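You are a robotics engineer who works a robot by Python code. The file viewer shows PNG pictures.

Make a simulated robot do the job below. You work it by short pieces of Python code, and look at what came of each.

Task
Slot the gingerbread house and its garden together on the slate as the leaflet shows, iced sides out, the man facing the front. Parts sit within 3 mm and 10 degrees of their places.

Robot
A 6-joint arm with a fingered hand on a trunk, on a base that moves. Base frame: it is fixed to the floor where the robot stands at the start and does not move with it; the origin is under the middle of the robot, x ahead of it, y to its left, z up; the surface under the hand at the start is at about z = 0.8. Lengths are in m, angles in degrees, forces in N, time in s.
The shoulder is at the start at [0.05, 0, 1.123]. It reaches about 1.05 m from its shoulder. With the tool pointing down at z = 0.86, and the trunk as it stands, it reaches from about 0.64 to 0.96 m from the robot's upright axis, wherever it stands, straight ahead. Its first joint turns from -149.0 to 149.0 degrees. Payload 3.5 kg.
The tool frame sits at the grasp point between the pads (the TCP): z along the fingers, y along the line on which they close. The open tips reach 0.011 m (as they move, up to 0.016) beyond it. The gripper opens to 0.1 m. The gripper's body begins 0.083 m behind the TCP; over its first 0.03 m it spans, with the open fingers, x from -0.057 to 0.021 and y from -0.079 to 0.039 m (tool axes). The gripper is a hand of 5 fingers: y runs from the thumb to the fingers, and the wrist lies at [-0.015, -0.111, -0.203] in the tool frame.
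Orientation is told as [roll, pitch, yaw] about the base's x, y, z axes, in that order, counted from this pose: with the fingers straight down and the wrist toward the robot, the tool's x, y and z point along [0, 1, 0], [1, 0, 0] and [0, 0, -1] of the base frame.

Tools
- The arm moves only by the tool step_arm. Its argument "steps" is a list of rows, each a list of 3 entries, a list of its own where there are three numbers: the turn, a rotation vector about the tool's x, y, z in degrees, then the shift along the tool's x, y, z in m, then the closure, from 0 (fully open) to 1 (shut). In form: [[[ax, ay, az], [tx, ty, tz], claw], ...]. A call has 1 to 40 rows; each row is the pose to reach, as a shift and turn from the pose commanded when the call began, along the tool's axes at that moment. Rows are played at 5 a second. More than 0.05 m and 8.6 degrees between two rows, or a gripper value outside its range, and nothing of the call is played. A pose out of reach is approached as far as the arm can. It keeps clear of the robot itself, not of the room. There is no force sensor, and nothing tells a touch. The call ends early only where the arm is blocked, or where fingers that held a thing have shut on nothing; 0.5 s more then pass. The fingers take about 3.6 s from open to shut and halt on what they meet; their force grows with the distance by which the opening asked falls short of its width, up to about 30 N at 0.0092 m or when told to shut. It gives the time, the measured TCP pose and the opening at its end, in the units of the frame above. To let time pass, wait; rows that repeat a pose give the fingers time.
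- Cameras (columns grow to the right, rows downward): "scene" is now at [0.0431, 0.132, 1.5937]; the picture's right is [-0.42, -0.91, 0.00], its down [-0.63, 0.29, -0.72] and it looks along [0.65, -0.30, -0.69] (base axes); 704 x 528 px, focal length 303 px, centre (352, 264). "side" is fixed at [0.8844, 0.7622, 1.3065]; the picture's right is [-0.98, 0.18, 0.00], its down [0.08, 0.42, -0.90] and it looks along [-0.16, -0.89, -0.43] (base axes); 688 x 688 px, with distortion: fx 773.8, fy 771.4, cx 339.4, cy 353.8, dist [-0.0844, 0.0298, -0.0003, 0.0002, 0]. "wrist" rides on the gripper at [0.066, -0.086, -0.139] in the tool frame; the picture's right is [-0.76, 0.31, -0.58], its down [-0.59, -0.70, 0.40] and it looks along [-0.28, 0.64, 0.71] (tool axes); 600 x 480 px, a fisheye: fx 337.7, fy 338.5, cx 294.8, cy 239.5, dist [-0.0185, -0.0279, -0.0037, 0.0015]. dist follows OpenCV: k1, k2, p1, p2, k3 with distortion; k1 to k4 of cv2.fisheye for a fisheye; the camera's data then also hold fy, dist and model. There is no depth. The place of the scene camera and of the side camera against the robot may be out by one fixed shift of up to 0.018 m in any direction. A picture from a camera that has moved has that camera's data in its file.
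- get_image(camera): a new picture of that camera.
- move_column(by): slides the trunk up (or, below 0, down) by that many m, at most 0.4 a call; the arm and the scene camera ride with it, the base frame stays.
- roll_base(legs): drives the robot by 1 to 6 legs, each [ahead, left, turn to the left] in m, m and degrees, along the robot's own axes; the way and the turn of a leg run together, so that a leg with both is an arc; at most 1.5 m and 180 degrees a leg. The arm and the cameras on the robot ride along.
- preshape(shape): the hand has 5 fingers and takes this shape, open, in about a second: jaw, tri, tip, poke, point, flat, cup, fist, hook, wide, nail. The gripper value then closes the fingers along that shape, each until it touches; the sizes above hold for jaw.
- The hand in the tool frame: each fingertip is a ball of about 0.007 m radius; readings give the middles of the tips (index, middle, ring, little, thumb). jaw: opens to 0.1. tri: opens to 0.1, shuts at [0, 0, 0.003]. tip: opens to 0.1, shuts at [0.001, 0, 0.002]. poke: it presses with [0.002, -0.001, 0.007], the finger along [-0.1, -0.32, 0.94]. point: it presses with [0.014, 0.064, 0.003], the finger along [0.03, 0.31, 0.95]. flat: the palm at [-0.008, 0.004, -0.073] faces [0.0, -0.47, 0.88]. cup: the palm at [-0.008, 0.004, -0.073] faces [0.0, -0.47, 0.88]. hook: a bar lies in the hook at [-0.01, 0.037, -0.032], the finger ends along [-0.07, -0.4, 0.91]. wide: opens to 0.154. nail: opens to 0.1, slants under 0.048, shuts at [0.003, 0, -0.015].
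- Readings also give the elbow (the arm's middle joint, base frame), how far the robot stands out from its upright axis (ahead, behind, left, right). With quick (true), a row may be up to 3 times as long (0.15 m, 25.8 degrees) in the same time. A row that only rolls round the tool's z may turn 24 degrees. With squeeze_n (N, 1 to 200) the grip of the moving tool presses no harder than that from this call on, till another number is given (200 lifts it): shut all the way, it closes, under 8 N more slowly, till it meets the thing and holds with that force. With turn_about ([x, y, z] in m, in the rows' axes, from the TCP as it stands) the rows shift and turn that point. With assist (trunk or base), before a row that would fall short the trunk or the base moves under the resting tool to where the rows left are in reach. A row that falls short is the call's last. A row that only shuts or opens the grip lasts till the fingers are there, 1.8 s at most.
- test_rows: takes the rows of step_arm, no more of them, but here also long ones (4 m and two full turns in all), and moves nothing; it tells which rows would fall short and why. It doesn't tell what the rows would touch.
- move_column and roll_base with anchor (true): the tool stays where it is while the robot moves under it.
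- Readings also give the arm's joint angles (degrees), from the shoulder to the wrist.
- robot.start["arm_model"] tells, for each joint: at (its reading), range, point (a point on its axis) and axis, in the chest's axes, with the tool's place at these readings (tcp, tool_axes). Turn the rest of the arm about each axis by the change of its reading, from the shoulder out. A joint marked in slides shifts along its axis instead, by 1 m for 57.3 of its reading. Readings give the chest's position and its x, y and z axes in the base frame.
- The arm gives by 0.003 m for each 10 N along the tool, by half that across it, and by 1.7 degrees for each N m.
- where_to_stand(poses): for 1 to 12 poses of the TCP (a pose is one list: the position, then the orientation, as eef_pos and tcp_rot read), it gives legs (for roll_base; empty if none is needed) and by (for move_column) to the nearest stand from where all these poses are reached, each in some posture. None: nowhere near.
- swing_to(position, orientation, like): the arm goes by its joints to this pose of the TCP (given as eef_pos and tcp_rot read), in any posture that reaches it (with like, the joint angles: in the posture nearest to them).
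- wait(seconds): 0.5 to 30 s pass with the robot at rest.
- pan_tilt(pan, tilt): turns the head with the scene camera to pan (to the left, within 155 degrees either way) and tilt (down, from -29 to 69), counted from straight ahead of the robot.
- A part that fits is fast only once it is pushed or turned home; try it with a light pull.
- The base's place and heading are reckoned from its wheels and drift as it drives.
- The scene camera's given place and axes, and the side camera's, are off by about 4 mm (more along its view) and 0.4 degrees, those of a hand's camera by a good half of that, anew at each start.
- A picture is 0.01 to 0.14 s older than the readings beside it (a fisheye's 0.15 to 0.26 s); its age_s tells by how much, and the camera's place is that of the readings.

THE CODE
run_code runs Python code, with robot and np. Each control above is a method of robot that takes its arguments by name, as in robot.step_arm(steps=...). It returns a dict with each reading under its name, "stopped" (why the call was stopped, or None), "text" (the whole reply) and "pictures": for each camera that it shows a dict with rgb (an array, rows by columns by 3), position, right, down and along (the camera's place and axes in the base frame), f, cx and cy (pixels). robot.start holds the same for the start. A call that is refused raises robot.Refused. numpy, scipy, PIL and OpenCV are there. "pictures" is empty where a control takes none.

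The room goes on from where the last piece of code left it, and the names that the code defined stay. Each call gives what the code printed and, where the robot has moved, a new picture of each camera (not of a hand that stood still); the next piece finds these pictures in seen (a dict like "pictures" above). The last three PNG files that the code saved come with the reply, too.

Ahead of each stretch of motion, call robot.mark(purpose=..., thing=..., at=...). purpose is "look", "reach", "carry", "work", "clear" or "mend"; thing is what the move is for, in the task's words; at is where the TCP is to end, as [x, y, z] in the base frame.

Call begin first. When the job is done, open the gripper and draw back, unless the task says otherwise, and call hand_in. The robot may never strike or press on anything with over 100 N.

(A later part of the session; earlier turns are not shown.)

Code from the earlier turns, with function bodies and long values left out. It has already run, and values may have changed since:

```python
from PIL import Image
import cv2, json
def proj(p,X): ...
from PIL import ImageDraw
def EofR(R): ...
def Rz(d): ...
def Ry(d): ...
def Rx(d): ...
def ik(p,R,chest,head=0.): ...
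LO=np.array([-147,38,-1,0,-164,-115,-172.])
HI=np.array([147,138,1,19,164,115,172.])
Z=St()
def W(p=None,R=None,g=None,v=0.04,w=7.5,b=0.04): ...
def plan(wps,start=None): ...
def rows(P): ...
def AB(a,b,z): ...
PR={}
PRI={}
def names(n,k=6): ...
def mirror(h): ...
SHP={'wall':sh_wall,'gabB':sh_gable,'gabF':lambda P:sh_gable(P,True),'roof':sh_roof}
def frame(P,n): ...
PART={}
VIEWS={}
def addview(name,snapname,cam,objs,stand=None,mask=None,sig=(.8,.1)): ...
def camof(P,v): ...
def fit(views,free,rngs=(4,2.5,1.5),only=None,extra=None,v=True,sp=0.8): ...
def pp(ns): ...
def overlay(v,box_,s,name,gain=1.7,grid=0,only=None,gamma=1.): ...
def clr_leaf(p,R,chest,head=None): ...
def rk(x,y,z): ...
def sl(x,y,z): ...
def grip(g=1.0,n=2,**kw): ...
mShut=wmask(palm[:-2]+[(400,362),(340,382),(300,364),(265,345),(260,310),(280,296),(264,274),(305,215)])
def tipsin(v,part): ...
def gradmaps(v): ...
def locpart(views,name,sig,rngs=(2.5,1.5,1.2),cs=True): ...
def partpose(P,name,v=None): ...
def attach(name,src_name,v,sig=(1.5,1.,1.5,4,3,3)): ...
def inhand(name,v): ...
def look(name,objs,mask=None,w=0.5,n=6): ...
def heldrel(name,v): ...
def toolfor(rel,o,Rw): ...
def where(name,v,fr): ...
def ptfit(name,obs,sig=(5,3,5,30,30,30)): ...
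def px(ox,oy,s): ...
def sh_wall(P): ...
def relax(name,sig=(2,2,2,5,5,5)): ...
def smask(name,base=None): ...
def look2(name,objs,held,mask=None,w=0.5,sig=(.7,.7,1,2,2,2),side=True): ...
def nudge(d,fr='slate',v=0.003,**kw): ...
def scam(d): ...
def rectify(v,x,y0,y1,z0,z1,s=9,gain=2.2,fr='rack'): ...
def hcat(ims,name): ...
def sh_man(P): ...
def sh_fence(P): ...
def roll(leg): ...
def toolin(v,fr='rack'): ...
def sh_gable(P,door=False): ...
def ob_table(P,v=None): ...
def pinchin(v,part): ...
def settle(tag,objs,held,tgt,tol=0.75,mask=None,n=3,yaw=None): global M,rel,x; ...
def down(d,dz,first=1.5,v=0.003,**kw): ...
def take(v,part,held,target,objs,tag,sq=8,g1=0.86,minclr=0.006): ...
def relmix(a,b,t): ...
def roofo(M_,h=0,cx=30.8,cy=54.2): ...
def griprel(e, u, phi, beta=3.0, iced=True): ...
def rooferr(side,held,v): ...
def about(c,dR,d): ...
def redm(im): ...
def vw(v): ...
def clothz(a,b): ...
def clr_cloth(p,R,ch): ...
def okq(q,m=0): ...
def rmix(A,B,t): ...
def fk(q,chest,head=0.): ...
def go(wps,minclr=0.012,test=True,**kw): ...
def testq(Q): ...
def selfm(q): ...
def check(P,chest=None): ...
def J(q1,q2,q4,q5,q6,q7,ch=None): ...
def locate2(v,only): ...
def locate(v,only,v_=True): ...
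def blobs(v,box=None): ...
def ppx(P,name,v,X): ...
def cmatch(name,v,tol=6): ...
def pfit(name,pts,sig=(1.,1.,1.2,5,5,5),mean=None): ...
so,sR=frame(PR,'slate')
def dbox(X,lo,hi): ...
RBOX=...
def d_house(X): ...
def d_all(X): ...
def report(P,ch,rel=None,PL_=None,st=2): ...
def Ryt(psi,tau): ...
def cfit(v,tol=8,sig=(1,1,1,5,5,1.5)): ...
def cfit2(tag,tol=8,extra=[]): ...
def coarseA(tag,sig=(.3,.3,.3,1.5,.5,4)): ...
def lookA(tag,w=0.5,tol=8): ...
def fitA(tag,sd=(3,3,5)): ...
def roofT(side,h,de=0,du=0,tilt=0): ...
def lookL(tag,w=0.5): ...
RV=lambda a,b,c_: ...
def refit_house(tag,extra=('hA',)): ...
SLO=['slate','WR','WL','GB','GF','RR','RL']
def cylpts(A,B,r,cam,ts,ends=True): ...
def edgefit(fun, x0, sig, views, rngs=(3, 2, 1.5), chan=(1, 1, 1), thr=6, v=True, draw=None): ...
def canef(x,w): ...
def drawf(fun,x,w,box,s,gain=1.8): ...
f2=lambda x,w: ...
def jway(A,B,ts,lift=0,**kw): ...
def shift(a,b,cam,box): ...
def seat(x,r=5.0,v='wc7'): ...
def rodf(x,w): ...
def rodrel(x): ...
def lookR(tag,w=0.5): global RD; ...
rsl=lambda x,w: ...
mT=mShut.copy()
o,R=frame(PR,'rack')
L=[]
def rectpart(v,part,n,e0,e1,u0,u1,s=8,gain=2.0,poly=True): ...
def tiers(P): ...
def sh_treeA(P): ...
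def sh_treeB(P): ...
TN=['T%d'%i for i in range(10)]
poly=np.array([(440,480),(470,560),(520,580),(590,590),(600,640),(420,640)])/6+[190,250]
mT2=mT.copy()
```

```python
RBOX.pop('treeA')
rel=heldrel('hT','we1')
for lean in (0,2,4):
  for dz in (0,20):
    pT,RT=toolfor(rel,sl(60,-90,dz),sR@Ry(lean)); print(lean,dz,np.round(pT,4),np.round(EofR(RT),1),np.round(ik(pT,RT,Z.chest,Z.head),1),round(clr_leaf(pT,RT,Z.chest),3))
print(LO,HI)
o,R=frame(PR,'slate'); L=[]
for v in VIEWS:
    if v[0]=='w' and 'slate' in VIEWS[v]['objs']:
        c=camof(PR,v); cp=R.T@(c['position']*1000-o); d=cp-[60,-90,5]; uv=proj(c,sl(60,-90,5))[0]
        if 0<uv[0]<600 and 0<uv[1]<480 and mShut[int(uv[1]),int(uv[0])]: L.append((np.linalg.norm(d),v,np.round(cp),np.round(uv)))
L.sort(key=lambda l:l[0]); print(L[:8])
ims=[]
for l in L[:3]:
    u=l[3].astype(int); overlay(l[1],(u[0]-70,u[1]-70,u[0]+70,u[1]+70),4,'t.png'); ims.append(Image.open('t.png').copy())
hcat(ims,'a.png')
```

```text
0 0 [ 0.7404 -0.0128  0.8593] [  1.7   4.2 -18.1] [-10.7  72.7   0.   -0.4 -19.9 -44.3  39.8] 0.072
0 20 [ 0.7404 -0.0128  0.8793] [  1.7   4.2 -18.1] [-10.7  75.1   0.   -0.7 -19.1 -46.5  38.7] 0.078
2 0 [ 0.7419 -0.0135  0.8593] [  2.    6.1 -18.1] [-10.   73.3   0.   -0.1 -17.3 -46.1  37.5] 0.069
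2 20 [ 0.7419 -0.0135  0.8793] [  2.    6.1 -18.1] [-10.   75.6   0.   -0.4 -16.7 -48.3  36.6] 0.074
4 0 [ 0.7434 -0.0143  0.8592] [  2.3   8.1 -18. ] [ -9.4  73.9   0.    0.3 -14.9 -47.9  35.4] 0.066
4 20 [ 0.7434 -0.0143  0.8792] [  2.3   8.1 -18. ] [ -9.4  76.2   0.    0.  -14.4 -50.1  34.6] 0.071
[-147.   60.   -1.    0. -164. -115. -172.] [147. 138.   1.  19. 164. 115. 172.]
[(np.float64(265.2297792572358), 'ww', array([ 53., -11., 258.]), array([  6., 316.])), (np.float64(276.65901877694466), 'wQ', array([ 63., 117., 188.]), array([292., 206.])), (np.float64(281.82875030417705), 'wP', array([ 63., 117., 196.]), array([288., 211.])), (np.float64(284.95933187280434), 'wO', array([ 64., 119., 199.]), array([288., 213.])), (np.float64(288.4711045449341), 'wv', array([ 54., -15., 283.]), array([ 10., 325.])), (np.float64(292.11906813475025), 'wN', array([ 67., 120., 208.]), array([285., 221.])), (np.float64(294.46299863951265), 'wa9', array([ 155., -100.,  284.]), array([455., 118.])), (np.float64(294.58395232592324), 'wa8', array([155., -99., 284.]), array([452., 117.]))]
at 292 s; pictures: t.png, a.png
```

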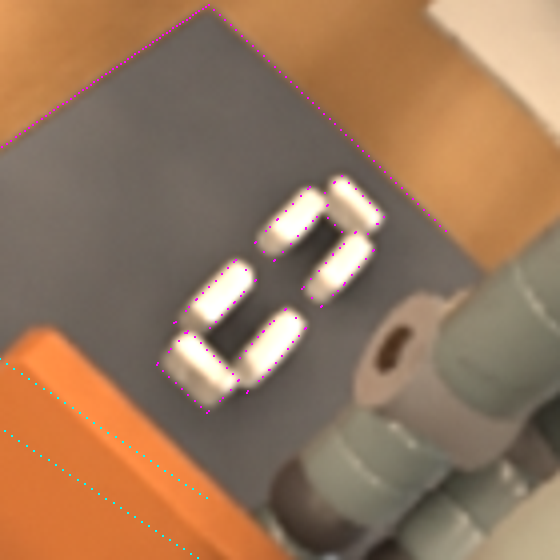

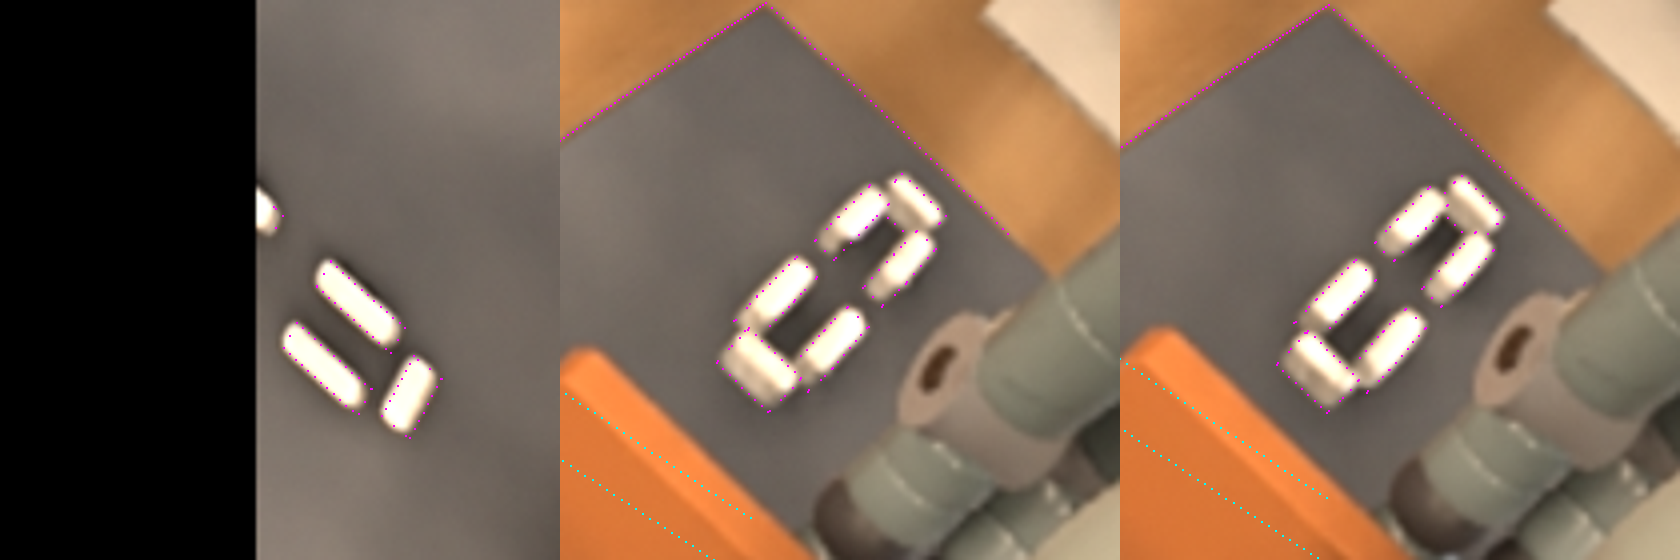

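```python
def partpts(shape):
    out=[]
    for pl in SHP[shape](PR):
        pl=np.array(pl,float)
        for a,b in zip(pl,np.roll(pl,-1,0)):
            for q in np.linspace(a,b,int(np.linalg.norm(a-b)/5)+2): out+= [(-3.5,*q),(3.5,*q)]
    return np.array(out)/1000
PT=partpts('treeA')
pH,RH=toolfor(rel,sl(60+1.0,-90,15),sR@Ry(5))
pU,RU=toolfor(rel,sl(60+10,-90,50),sR@Ry(7))
wps=[W(Z.p+[0.003,0.01,0.05],v=0.03,b=0.03),W(AB(0.79,0.24,0.965),R=rmix(Z.R,RU,0.6),b=0.08),W(pU,RU,v=0.025,b=0.025),W(pH,RH,v=0.008)]
P=plan(wps); check(P); report(P,Z.chest,rel,PT); print(robot.test_rows(steps=rows(P))['text'][:300])
```

```text
rows 18 ok True qmin [ -9.   75.9   0.    0.3 -13.4 -64.6  -6.8] qmax [ 22.3  87.4   0.    5.6   2.6 -50.5  33.8] leaf clr 0.052 at 0 self 55.4
[0.841 0.054 0.914] [ 22.  83.   0.   6.   3. -61.  -7.] part ('rails', 45) hand ('leaf', 52)
[0.837 0.074 0.955] [ 20.  87.   0.   5.   2. -65.  -4.] part ('rails', 86) hand ('leaf', 84)
[0.816 0.149 0.961] [ 13.  87.   0.   4.  -1. -64.   5.] part ('cloth', 79) hand ('leaf', 87)
[0.79  0.216 0.96 ] [  5.  87.   0.   4.  -4. -63.  13.] part ('cloth', 65) hand ('leaf', 84)
[0.755 0.26  0.945] [ -0.  85.   0.   3.  -7. -61.  20.] part ('cloth', 61) hand ('leaf', 77)
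[0.718 0.285 0.924] [ -5.  82.   0.   1.  -9. -58.  26.] part ('cloth', 56) hand ('leaf', 74)
[0.693 0.299 0.904] [ -8.  80.   0.   1. -11. -55.  31.] part ('house', 43) hand ('leaf', 71)
[0.686 0.301 0.887] [ -8.  78.   0.   0. -12. -53.  32.] part ('cloth', 28) hand ('cloth', 67)
[0.682 0.301 0.876] [ -9.  76.   0.   0. -13. -51.  34.] part ('cloth', 17) hand ('cloth', 56)
[0.682 0.301 0.874] [ -9.  76.   0.   0. -13. -50.  34.] part ('cloth', 16) hand ('cloth', 54)
every row is in reach
fingertips at the last pose, as now bent (base frame): [[0.76, -0.013, 0.87], [0.752, -0.027, 0.869], [0.73, -0.037, 0.931], [0.73, -0.048, 0.937], [0.74, -0.014, 0.873]]
at 292 s; pictures: scene, wrist, side
```

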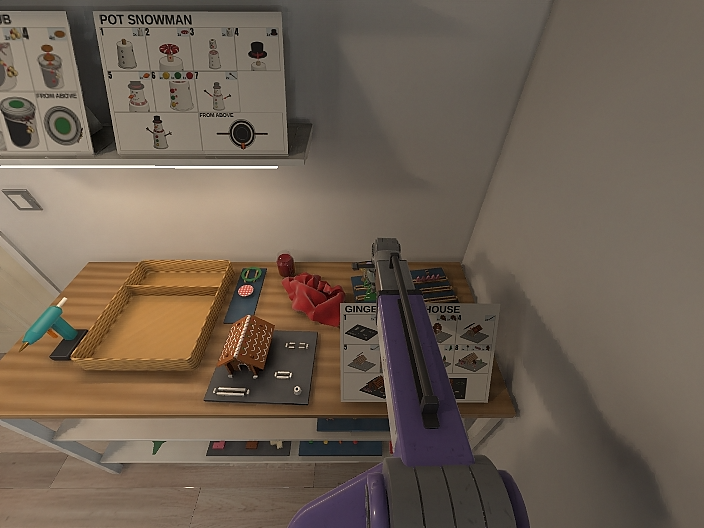

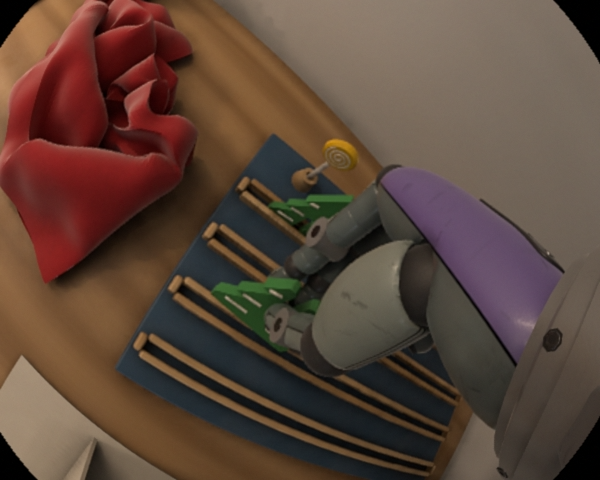

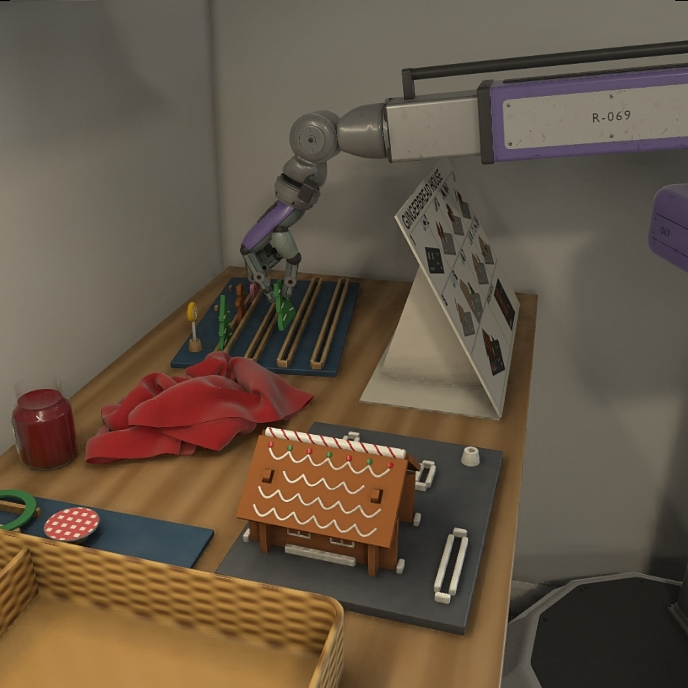

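```python
robot.mark(purpose='carry',thing='tree half with the top slot',at=toolfor(rel,sl(60,-90,0),sR@Ry(4))[0].tolist())
go(wps)
x,rel=look2('e2',SLO+['hT'],'hT',mask=mT2,sig=(1,1,1,2,2,3))
overlay('we2',(170,230,350,400),5,'a.png')
u=proj(camof(PR,'se2'),sl(60,-90,35))[0].astype(int); overlay('se2',(u[0]-50,u[1]-60,u[0]+50,u[1]+50),8,'b.png')
```

```text
rows 18 ok True qmin [ -9.   75.9   0.    0.3 -13.4 -64.6  -6.8] qmax [ 22.3  87.4   0.    5.6   2.6 -50.5  33.8] leaf clr 0.052 at 0 self 55.4
t 295.4 stopped None pos [0.7467, -0.016, 0.8736] [2.2, 9.3, -18.1] gap 0.0041 q [-8.3, 76.0, 0.0, 0.4, -13.1, -50.8, 33.1] chest [0.15, -0.0804, 1.2099] err mm [ 1.6 -0.9 -0.5] deg [-0.16  0.26 -0.05]
gap 0.0041 [[0.0086, 0.0098, 0.0028], [-0.0088, 0.0087, 0.0037], [-0.0004, -0.0078, 0.0013]]
coarse 0.73 -> 0.82 [-0.4  1.5 -0.2]
we2 slate 226/238 0.14
ve2_0=-1.36(0.21)  ve2_1=1.37(0.24)  ve2_2=-0.04(0.25)  ve2_3=-0.03(0.14)  ve2_4=0.08(0.13)  ve2_5=-0.04(0.10)
coarse 0.57 -> 0.70 [-0.5 -0.3 -0.2  1.  -0.7 -1.4]
we2 hT 131/139 0.23
hT_0=0.27(0.44)  hT_1=-0.25(0.64)  hT_2=-0.94(1.02)  hT_3=7.12(0.27)  hT_4=-0.77(0.35)  hT_5=6.70(0.35)
we2 slate 229/238 0.21|WL 2/2 0.66|GB 51/61 0.53|GF 16/16 0.76|RR 213/220 0.16|RL 107/133 0.44|hT 133/140 0.22
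se2 slate 489/490 0.15|WR 39/41 0.48|WL 55/56 0.17|GB 42/47 0.11|GF 46/48 0.09|RR 49/63 0.46|RL 245/254 0.29|hT 29/29 0.31
pinch point in part [-0.65  0.76 46.58] normal in tool [-6.6 82.7 -3.2] e in tool [83.3  6.6  1.1]
hT in slate [ 60.36 -91.01  14.32] yaw,pitch,roll [ 2.05  6.47 -0.12]
sync [ 0.28 -0.03  0.1 ] [-0.21  0.43 -0.03]
at 296 s; pictures: scene, wrist, side, a.png, b.png
```

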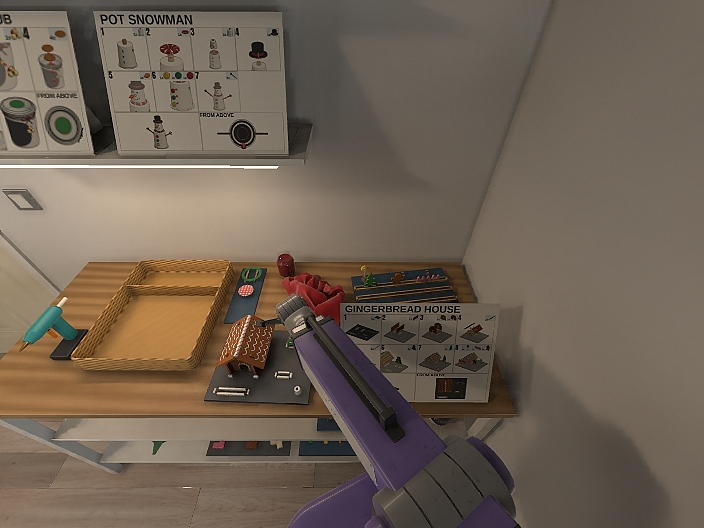

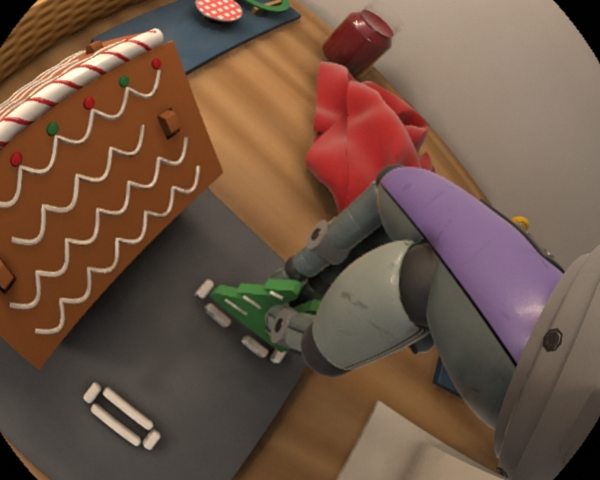

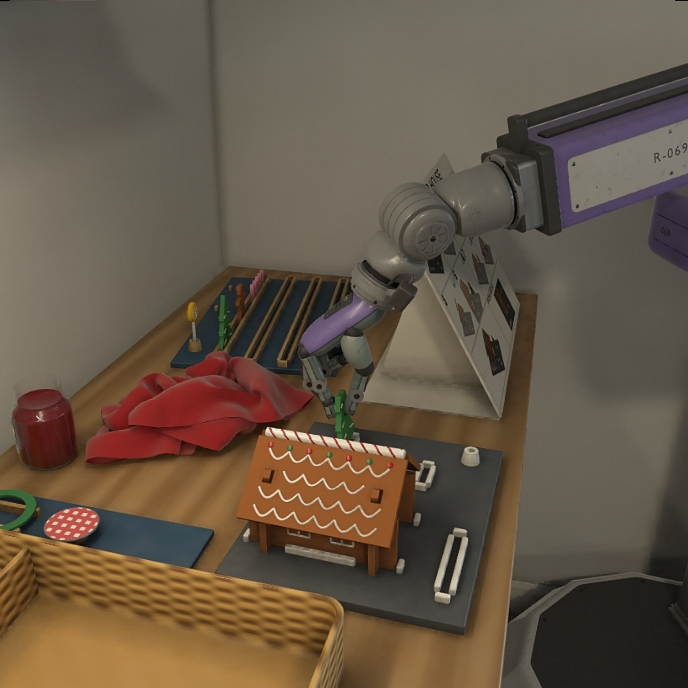

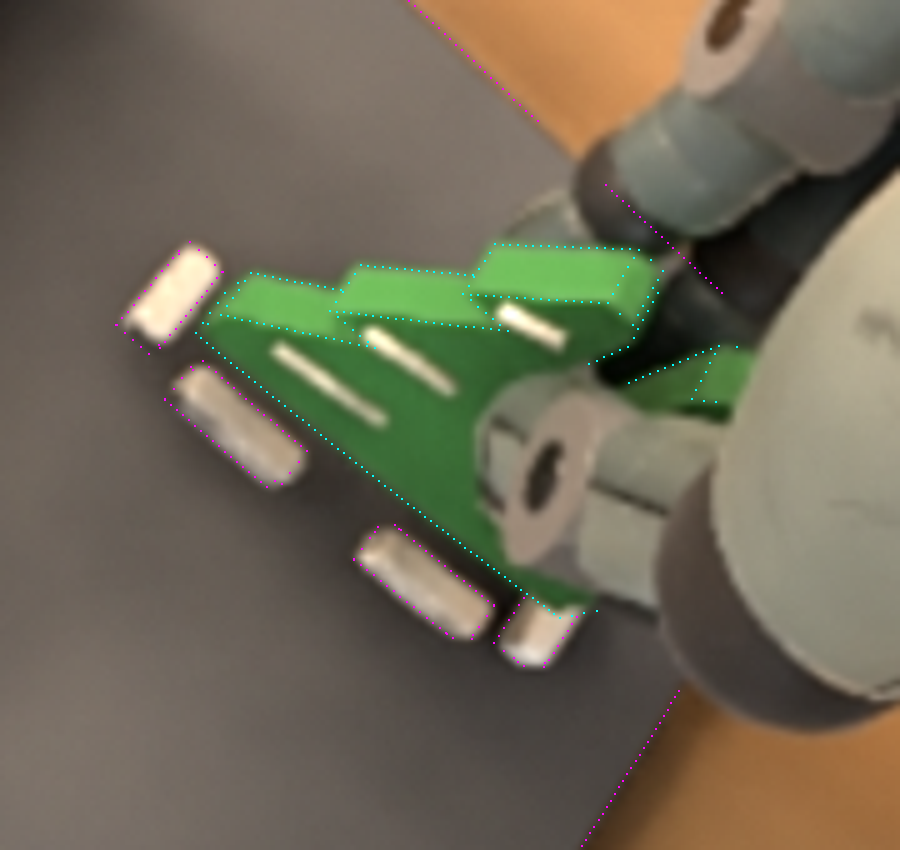

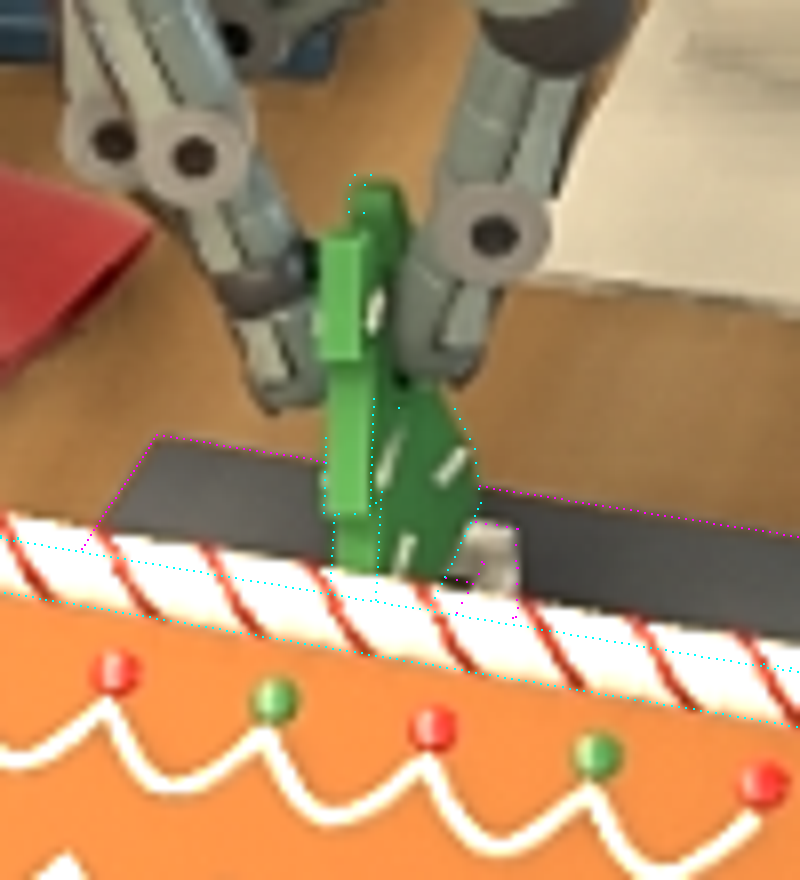

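```python
p,R=toolfor(rel,sl(59.8,-90.0,10.8),sR@Rz(-0.3)@Ry(5.3)); print(np.round(ik(p,R,Z.chest,Z.head),2))
go([W(p,R,v=0.002,w=1.0)])
x,rel=look2('e3',SLO+['hT'],'hT',mask=mT2,sig=(1,1,1,2,2,3))
overlay('we3',(170,230,350,400),5,'a.png')
```

```text
[ -9.73  75.25   0.     0.22 -16.16 -50.17  38.25]
rows 5 ok True qmin [ -9.7  75.2   0.    0.2 -16.2 -50.9  34. ] qmax [ -9.   75.9   0.    0.4 -13.7 -50.2  38.2] leaf clr 0.069 at 0 self 69.1
t 297.3 stopped None pos [0.7462, -0.0161, 0.8706] [2.0, 7.9, -20.4] gap 0.0044 q [-9.2, 75.2, 0.0, 0.2, -16.4, -49.7, 37.9] chest [0.15, -0.0804, 1.2099] err mm [ 1.9 -2.2 -0.2] deg [-0.2  -0.32  0.07]
gap 0.0044 [[0.0086, 0.0098, 0.0028], [-0.0088, 0.0087, 0.0037], [-0.0004, -0.0078, 0.0013]]
coarse 0.69 -> 0.82 [-0.1  1.7 -0.4]
we3 slate 230/243 0.15
ve3_0=-1.04(0.20)  ve3_1=1.36(0.23)  ve3_2=-0.68(0.23)  ve3_3=-0.03(0.14)  ve3_4=0.05(0.13)  ve3_5=-0.08(0.10)
coarse 0.74 -> 0.75 [-0.   0.2 -0.1  0.1  0.9 -0.4]
we3 hT 134/143 0.23
hT_0=-0.08(0.39)  hT_1=0.40(0.55)  hT_2=0.06(0.88)  hT_3=7.44(0.24)  hT_4=0.30(0.30)  hT_5=5.84(0.34)
we3 slate 235/243 0.23|WL 1/1 0.13|GB 51/62 0.56|GF 10/10 0.67|RR 208/217 0.18|RL 105/127 0.35|hT 134/143 0.22
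se3 slate 487/488 0.15|WR 40/41 0.50|WL 55/56 0.18|GB 39/47 0.10|GF 46/48 0.09|RR 51/63 0.48|RL 245/254 0.29|hT 22/26 0.24
pinch point in part [-1.2   1.01 47.55] normal in tool [-6.1 83.3 -2.8] e in tool [83.9  6.1  0.1]
hT in slate [ 60.99 -89.82   9.21] yaw,pitch,roll [0.3  5.3  0.81]
sync [ 0.54 -0.49 -0.56] [-0.34 -0.2   0.1 ]
at 298 s; pictures: scene, wrist, side, a.png
```

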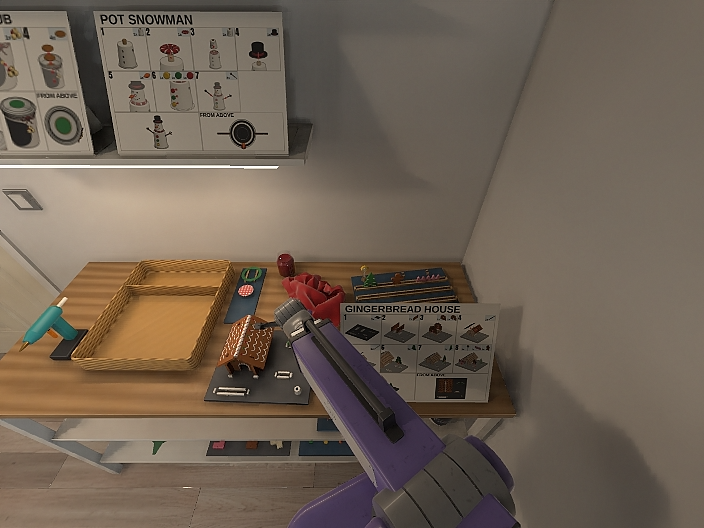

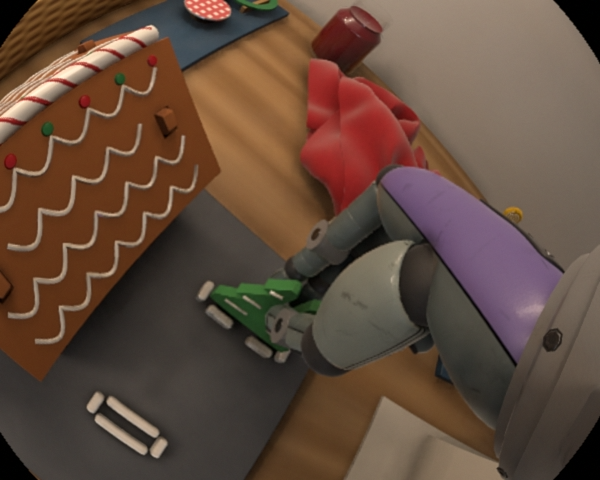

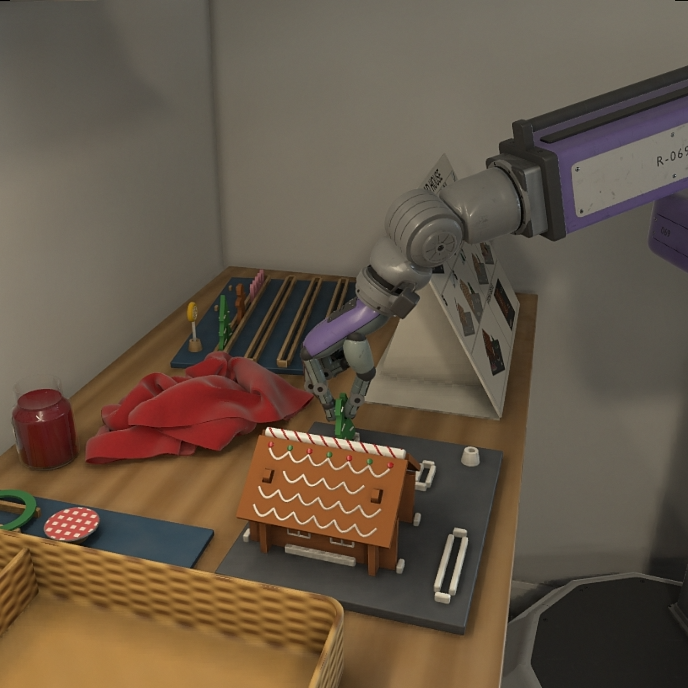

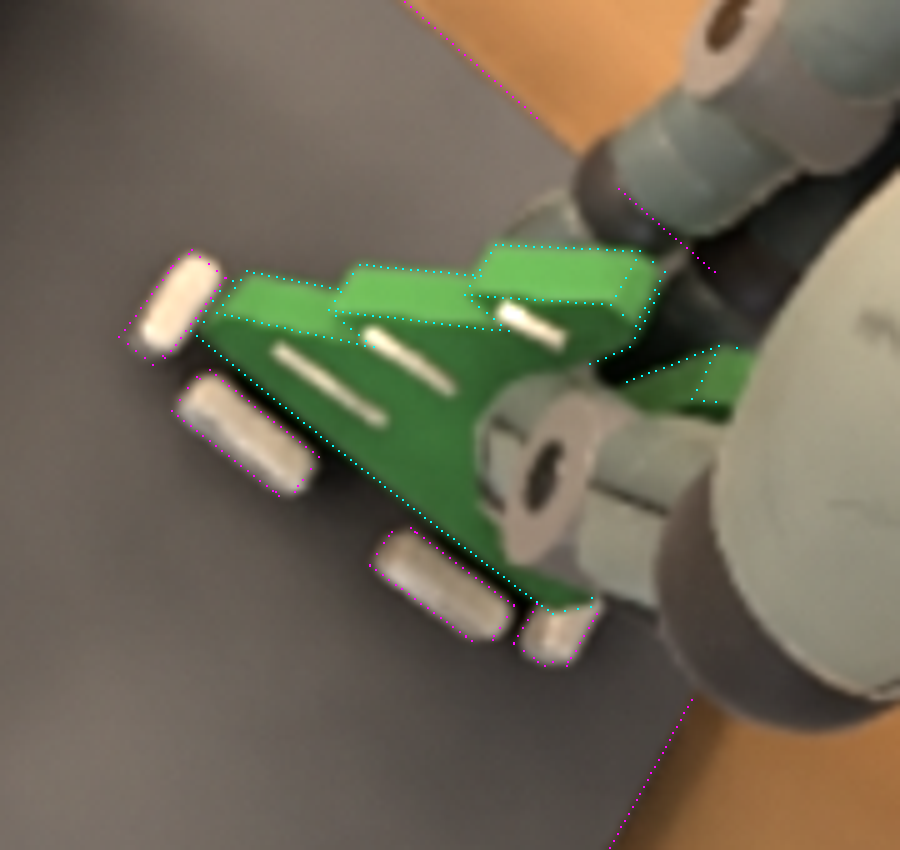

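```python
down([-1.5,0],5.0,first=0.3,v=0.002)
x,rel=look2('e4',SLO+['hT'],'hT',mask=mT2,sig=(1,1,1,2,2,3))
overlay('we4',(170,230,350,400),5,'a.png')
```

```text
rows 6 ok True qmin [ -9.9  74.5   0.    0.2 -16.9 -50.   38.5] qmax [ -9.8  75.1   0.    0.2 -16.7 -49.4  38.8] leaf clr 0.073 at 5 self 70.0
t 299.4 stopped None pos [0.7449, -0.0153, 0.8656] [2.0, 7.9, -20.4] gap 0.0044 q [-9.3, 74.7, 0.0, 0.2, -16.6, -49.3, 38.2] chest [0.1498, -0.0805, 1.2099] err mm [ 1.4 -1.6  0.3] deg [ 0.14 -0.13 -0.02]
gap 0.0044 [[0.0086, 0.0098, 0.0028], [-0.0088, 0.0087, 0.0037], [-0.0004, -0.0078, 0.0013]]
coarse 0.67 -> 0.81 [-0.2  2.   0.7]
we4 slate 228/239 0.16
ve4_0=-1.32(0.20)  ve4_1=1.77(0.22)  ve4_2=0.13(0.24)  ve4_3=-0.03(0.14)  ve4_4=0.07(0.13)  ve4_5=-0.09(0.10)
coarse 0.70 -> 0.74 [-0.4  0.2 -0.1  0.   1.4 -0.6]
we4 hT 117/123 0.27
hT_0=-0.48(0.41)  hT_1=0.49(0.58)  hT_2=0.55(0.97)  hT_3=7.85(0.36)  hT_4=2.24(0.39)  hT_5=5.63(0.47)
we4 slate 224/233 0.26|WL 1/1 0.08|GB 51/63 0.52|GF 9/9 0.56|RR 207/220 0.20|RL 100/128 0.40|hT 112/121 0.25
se4 slate 483/484 0.15|WR 39/41 0.49|WL 55/56 0.18|GB 42/47 0.12|GF 47/48 0.09|RR 49/63 0.44|RL 244/254 0.29|hT 20/21 0.27
pinch point in part [-1.02  1.18 47.65] normal in tool [-6.  83.7 -2.2] e in tool [83.8  5.9 -2. ]
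hT in slate [ 59.22 -88.     5.44] yaw,pitch,roll [0.45 5.97 2.96]
sync [ 0.54 -0.02  1.25] [0.01 0.04 0.03]
at 300 s; pictures: scene, wrist, side, a.png
```

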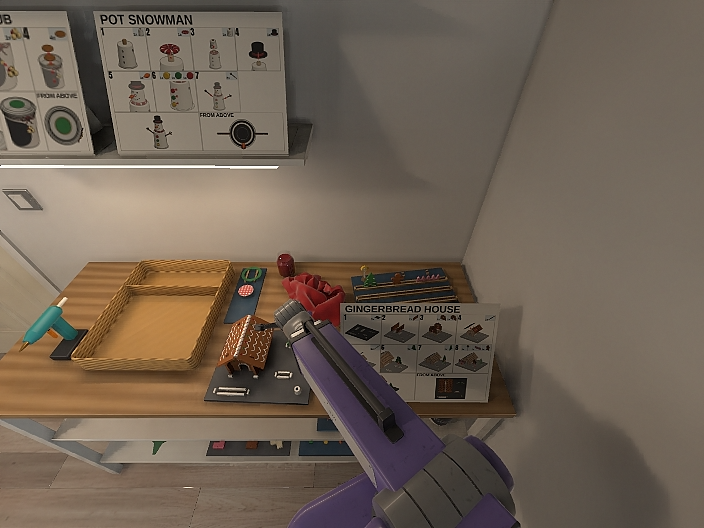

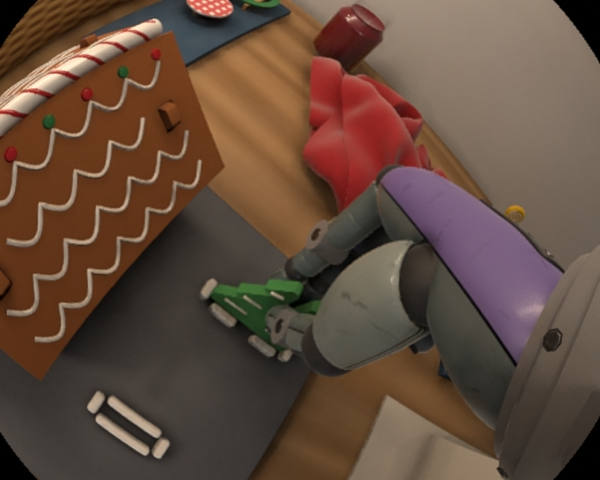

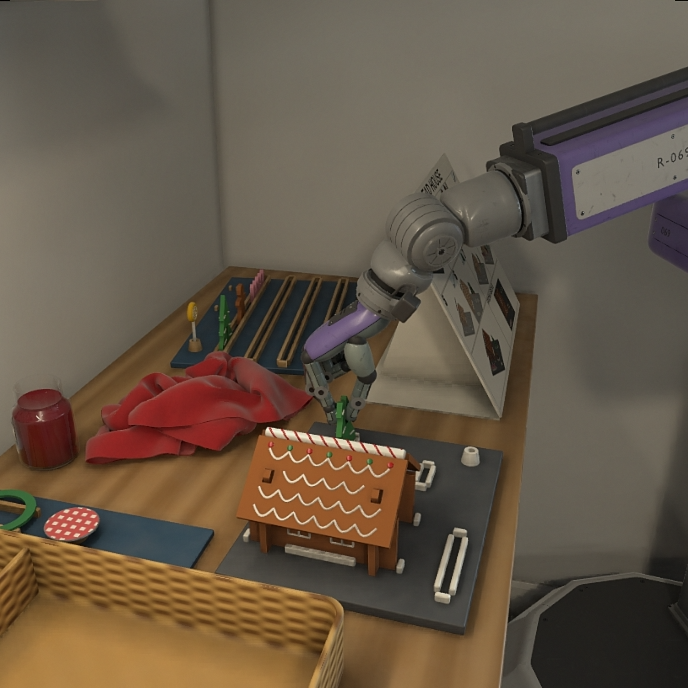

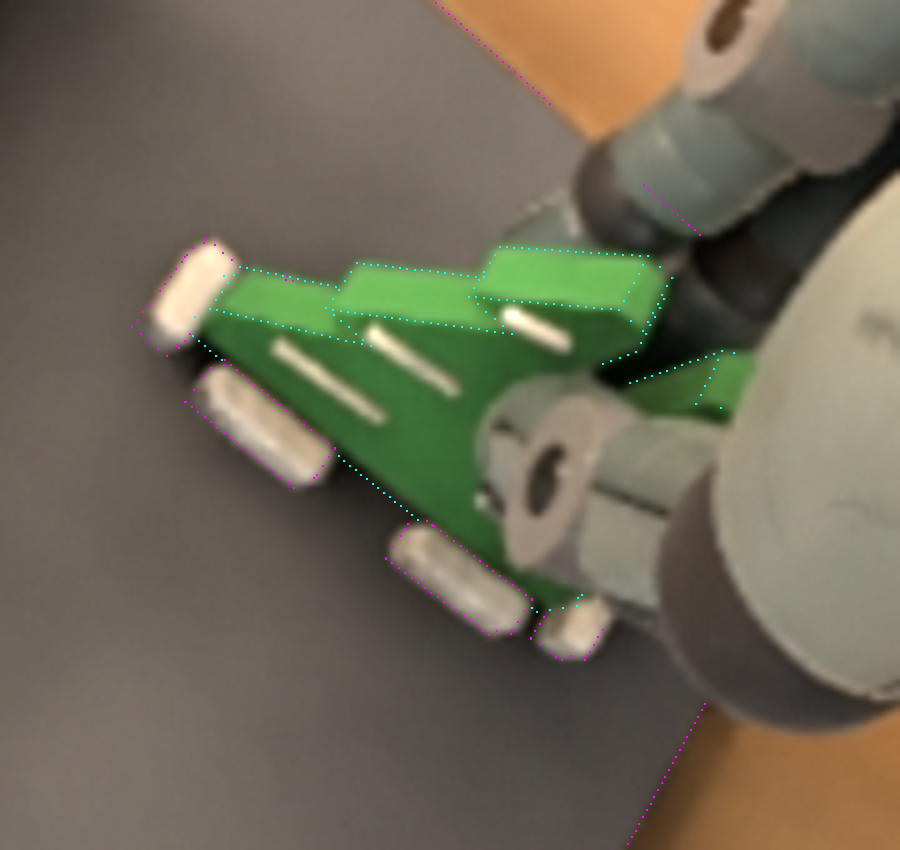

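```python
p,R=toolfor(rel,sl(59.7,-90.4,7.3),sR@Rz(0.2)@Ry(5.8)@Rx(0.3)); print(np.round(ik(p,R,Z.chest,Z.head),2),sR.T@(p-Z.p)*1000)
go([W(p,R,v=0.002,w=1.0)])
x,rel=look2('e5',SLO+['hT'],'hT',mask=mT2,sig=(1,1,1,2,2,3))
overlay('we5',(170,230,350,400),5,'a.png')
```

```text
[-10.9   75.2    0.     0.53 -19.35 -51.9   39.75] [ 0.3139 -0.0691  1.8802]
rows 5 ok True qmin [-10.9  74.8   0.    0.3 -19.3 -51.9  38.8] qmax [-10.   75.2   0.    0.5 -17.  -49.8  39.8] leaf clr 0.074 at 0 self 68.1
t 301.2 stopped None pos [0.7449, -0.0159, 0.8673] [-0.3, 8.1, -20.7] gap 0.0044 q [-10.2, 75.1, 0.0, 0.4, -18.7, -51.3, 39.2] chest [0.15, -0.0803, 1.2099] err mm [ 0.6 -2.  -1.1] deg [ 0.51 -0.21 -0.05]
gap 0.0044 [[0.0086, 0.0098, 0.0028], [-0.0088, 0.0087, 0.0037], [-0.0004, -0.0078, 0.0013]]
coarse 0.54 -> 0.78 [-0.4  2.6  0.2]
we5 slate 220/229 0.15
ve5_0=-1.20(0.21)  ve5_1=2.56(0.23)  ve5_2=0.18(0.23)  ve5_3=-0.03(0.14)  ve5_4=0.05(0.12)  ve5_5=-0.09(0.10)
coarse 0.70 -> 0.72 [ 0.   0.2  0.  -0.1 -0.5 -1.1]
we5 hT 119/129 0.31
hT_0=-0.09(0.41)  hT_1=0.30(0.59)  hT_2=0.08(0.97)  hT_3=7.47(0.30)  hT_4=1.17(0.37)  hT_5=4.62(0.42)
we5 slate 229/238 0.24|WL 1/2 0.30|GB 50/63 0.63|GF 10/10 0.68|RR 211/221 0.23|RL 112/132 0.45|hT 117/127 0.29
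se5 slate 484/485 0.15|WR 40/41 0.46|WL 55/56 0.16|GB 42/47 0.11|GF 47/48 0.09|RR 52/63 0.43|RL 247/254 0.31|hT 20/21 0.23
pinch point in part [-0.89  0.89 47.21] normal in tool [-4.9 84.4 -2.8] e in tool [85.   4.9 -0.8]
hT in slate [ 59.   -90.43   7.25] yaw,pitch,roll [ 1.3   5.37 -0.28]
sync [-0.79  0.63 -0.48] [ 0.44 -0.08  0.01]
at 302 s; pictures: scene, wrist, side, a.png
```

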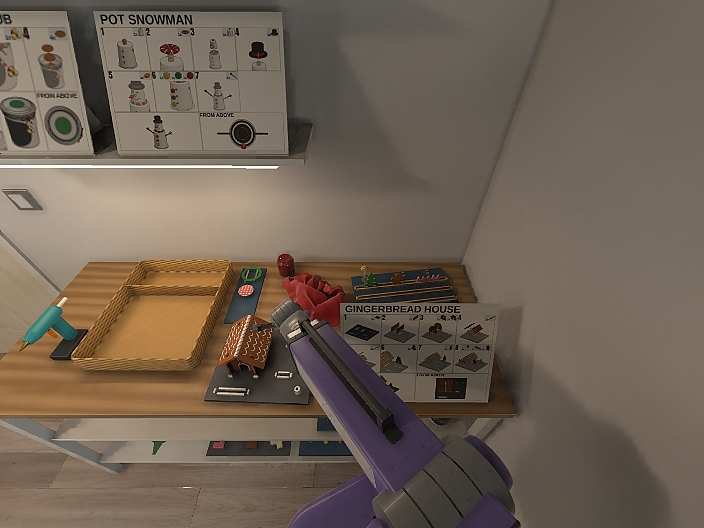

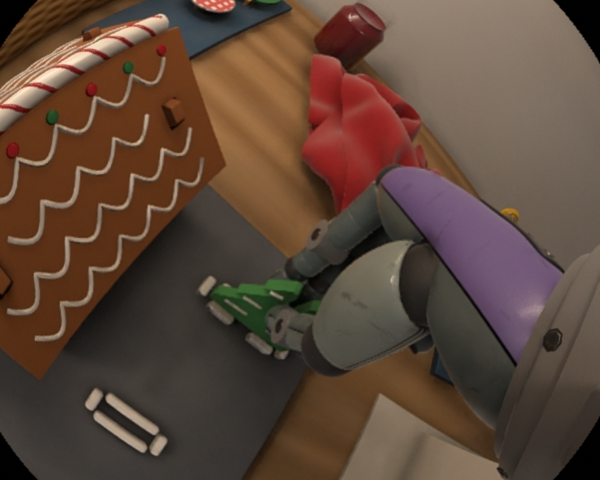

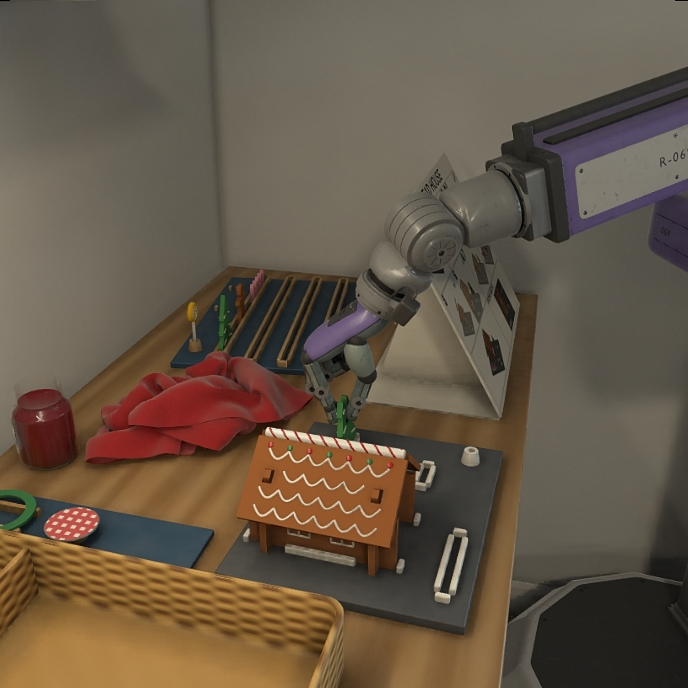

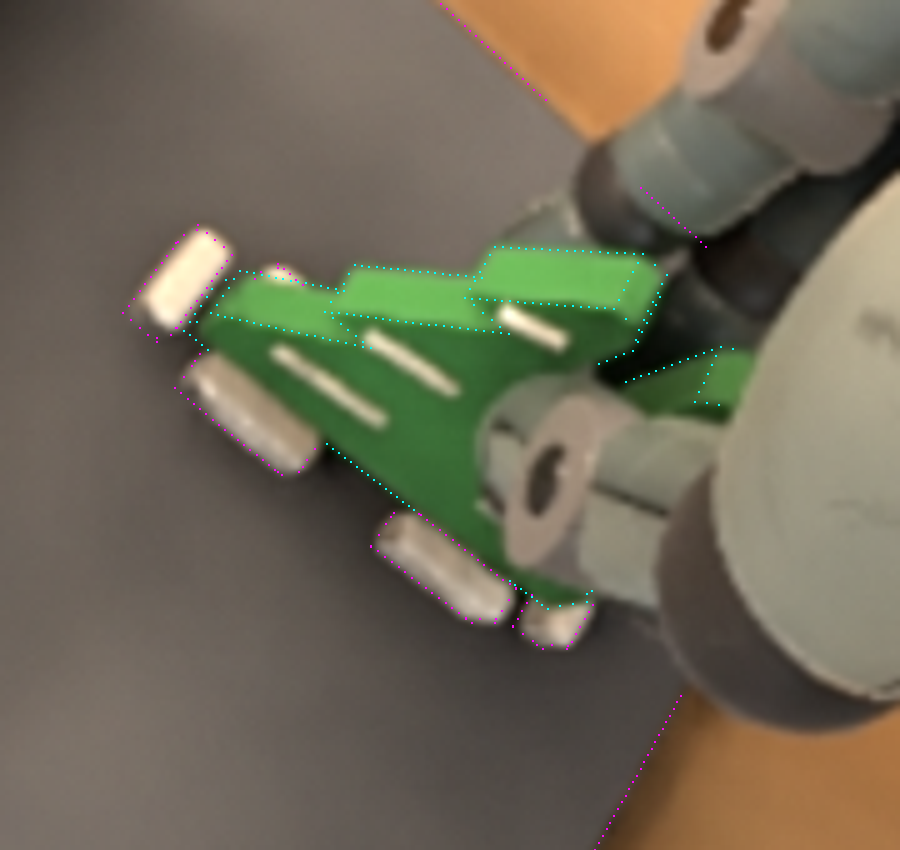

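```python
p,R=toolfor(rel,sl(60.2,-90.2,6.9),sR@Rz(0.2)@Ry(5.37)@Rx(-0.28)); print(sR.T@(p-Z.p)*1000)
go([W(p,R,v=0.0015,w=1.0,b=0.001),W(p+sR@np.array([-0.3,0,-7.0])/1000,v=0.002)])
x,rel=look2('e6',SLO+['hT'],'hT',mask=mT2,sig=(1,1,2,2,2,3))
overlay('we6',(170,230,350,400),5,'a.png')
```

```text
[ 1.2267  0.1509 -0.351 ]
rows 7 ok True qmin [-10.9  74.3   0.    0.5 -19.6 -51.9  39.8] qmax [-10.8  75.1   0.    0.6 -19.  -51.2  41.3] leaf clr 0.081 at 6 self 68.1
t 303.5 stopped None pos [0.7465, -0.0134, 0.8591] [-0.3, 8.1, -21.7] gap 0.0045 q [-10.4, 74.3, 0.0, 0.6, -19.5, -51.0, 40.9] chest [0.1499, -0.0804, 1.2099] err mm [ 2.1  0.2 -1.5] deg [ 0.07 -0.13  0.04]
gap 0.0046 [[0.0086, 0.0098, 0.0028], [-0.0088, 0.0087, 0.0037], [-0.0004, -0.0078, 0.0013]]
coarse 0.80 -> 0.83 [-0.7  0.3  1. ]
we6 slate 234/243 0.16
ve6_0=-1.65(0.19)  ve6_1=0.33(0.22)  ve6_2=0.94(0.22)  ve6_3=-0.04(0.14)  ve6_4=0.07(0.12)  ve6_5=-0.07(0.10)
coarse 0.69 -> 0.71 [-0.5  0.1 -0.1 -0.2  0.9  0.4]
we6 hT 114/118 0.27
hT_0=-0.23(0.44)  hT_1=-0.15(0.58)  hT_2=-0.79(0.91)  hT_3=6.73(0.29)  hT_4=1.31(0.27)  hT_5=4.67(0.42)
we6 slate 234/240 0.22|WL 1/1 0.25|GB 46/63 0.49|RR 207/216 0.22|RL 103/128 0.40|hT 112/116 0.30
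se6 slate 483/484 0.15|WR 40/41 0.55|WL 56/56 0.16|GB 44/47 0.12|GF 47/48 0.09|RR 51/63 0.37|RL 248/254 0.32|hT 13/14 0.10
pinch point in part [-0.59  1.1  46.48] normal in tool [-5.  83.9 -3.5] e in tool [85.   4.9 -1. ]
hT in slate [ 60.13 -89.79   0.79] yaw,pitch,roll [ 0.21  4.55 -0.15]
sync [0.05 0.55 0.18] [-0.06 -0.    0.06]
at 304 s; pictures: scene, wrist, side, a.png
```

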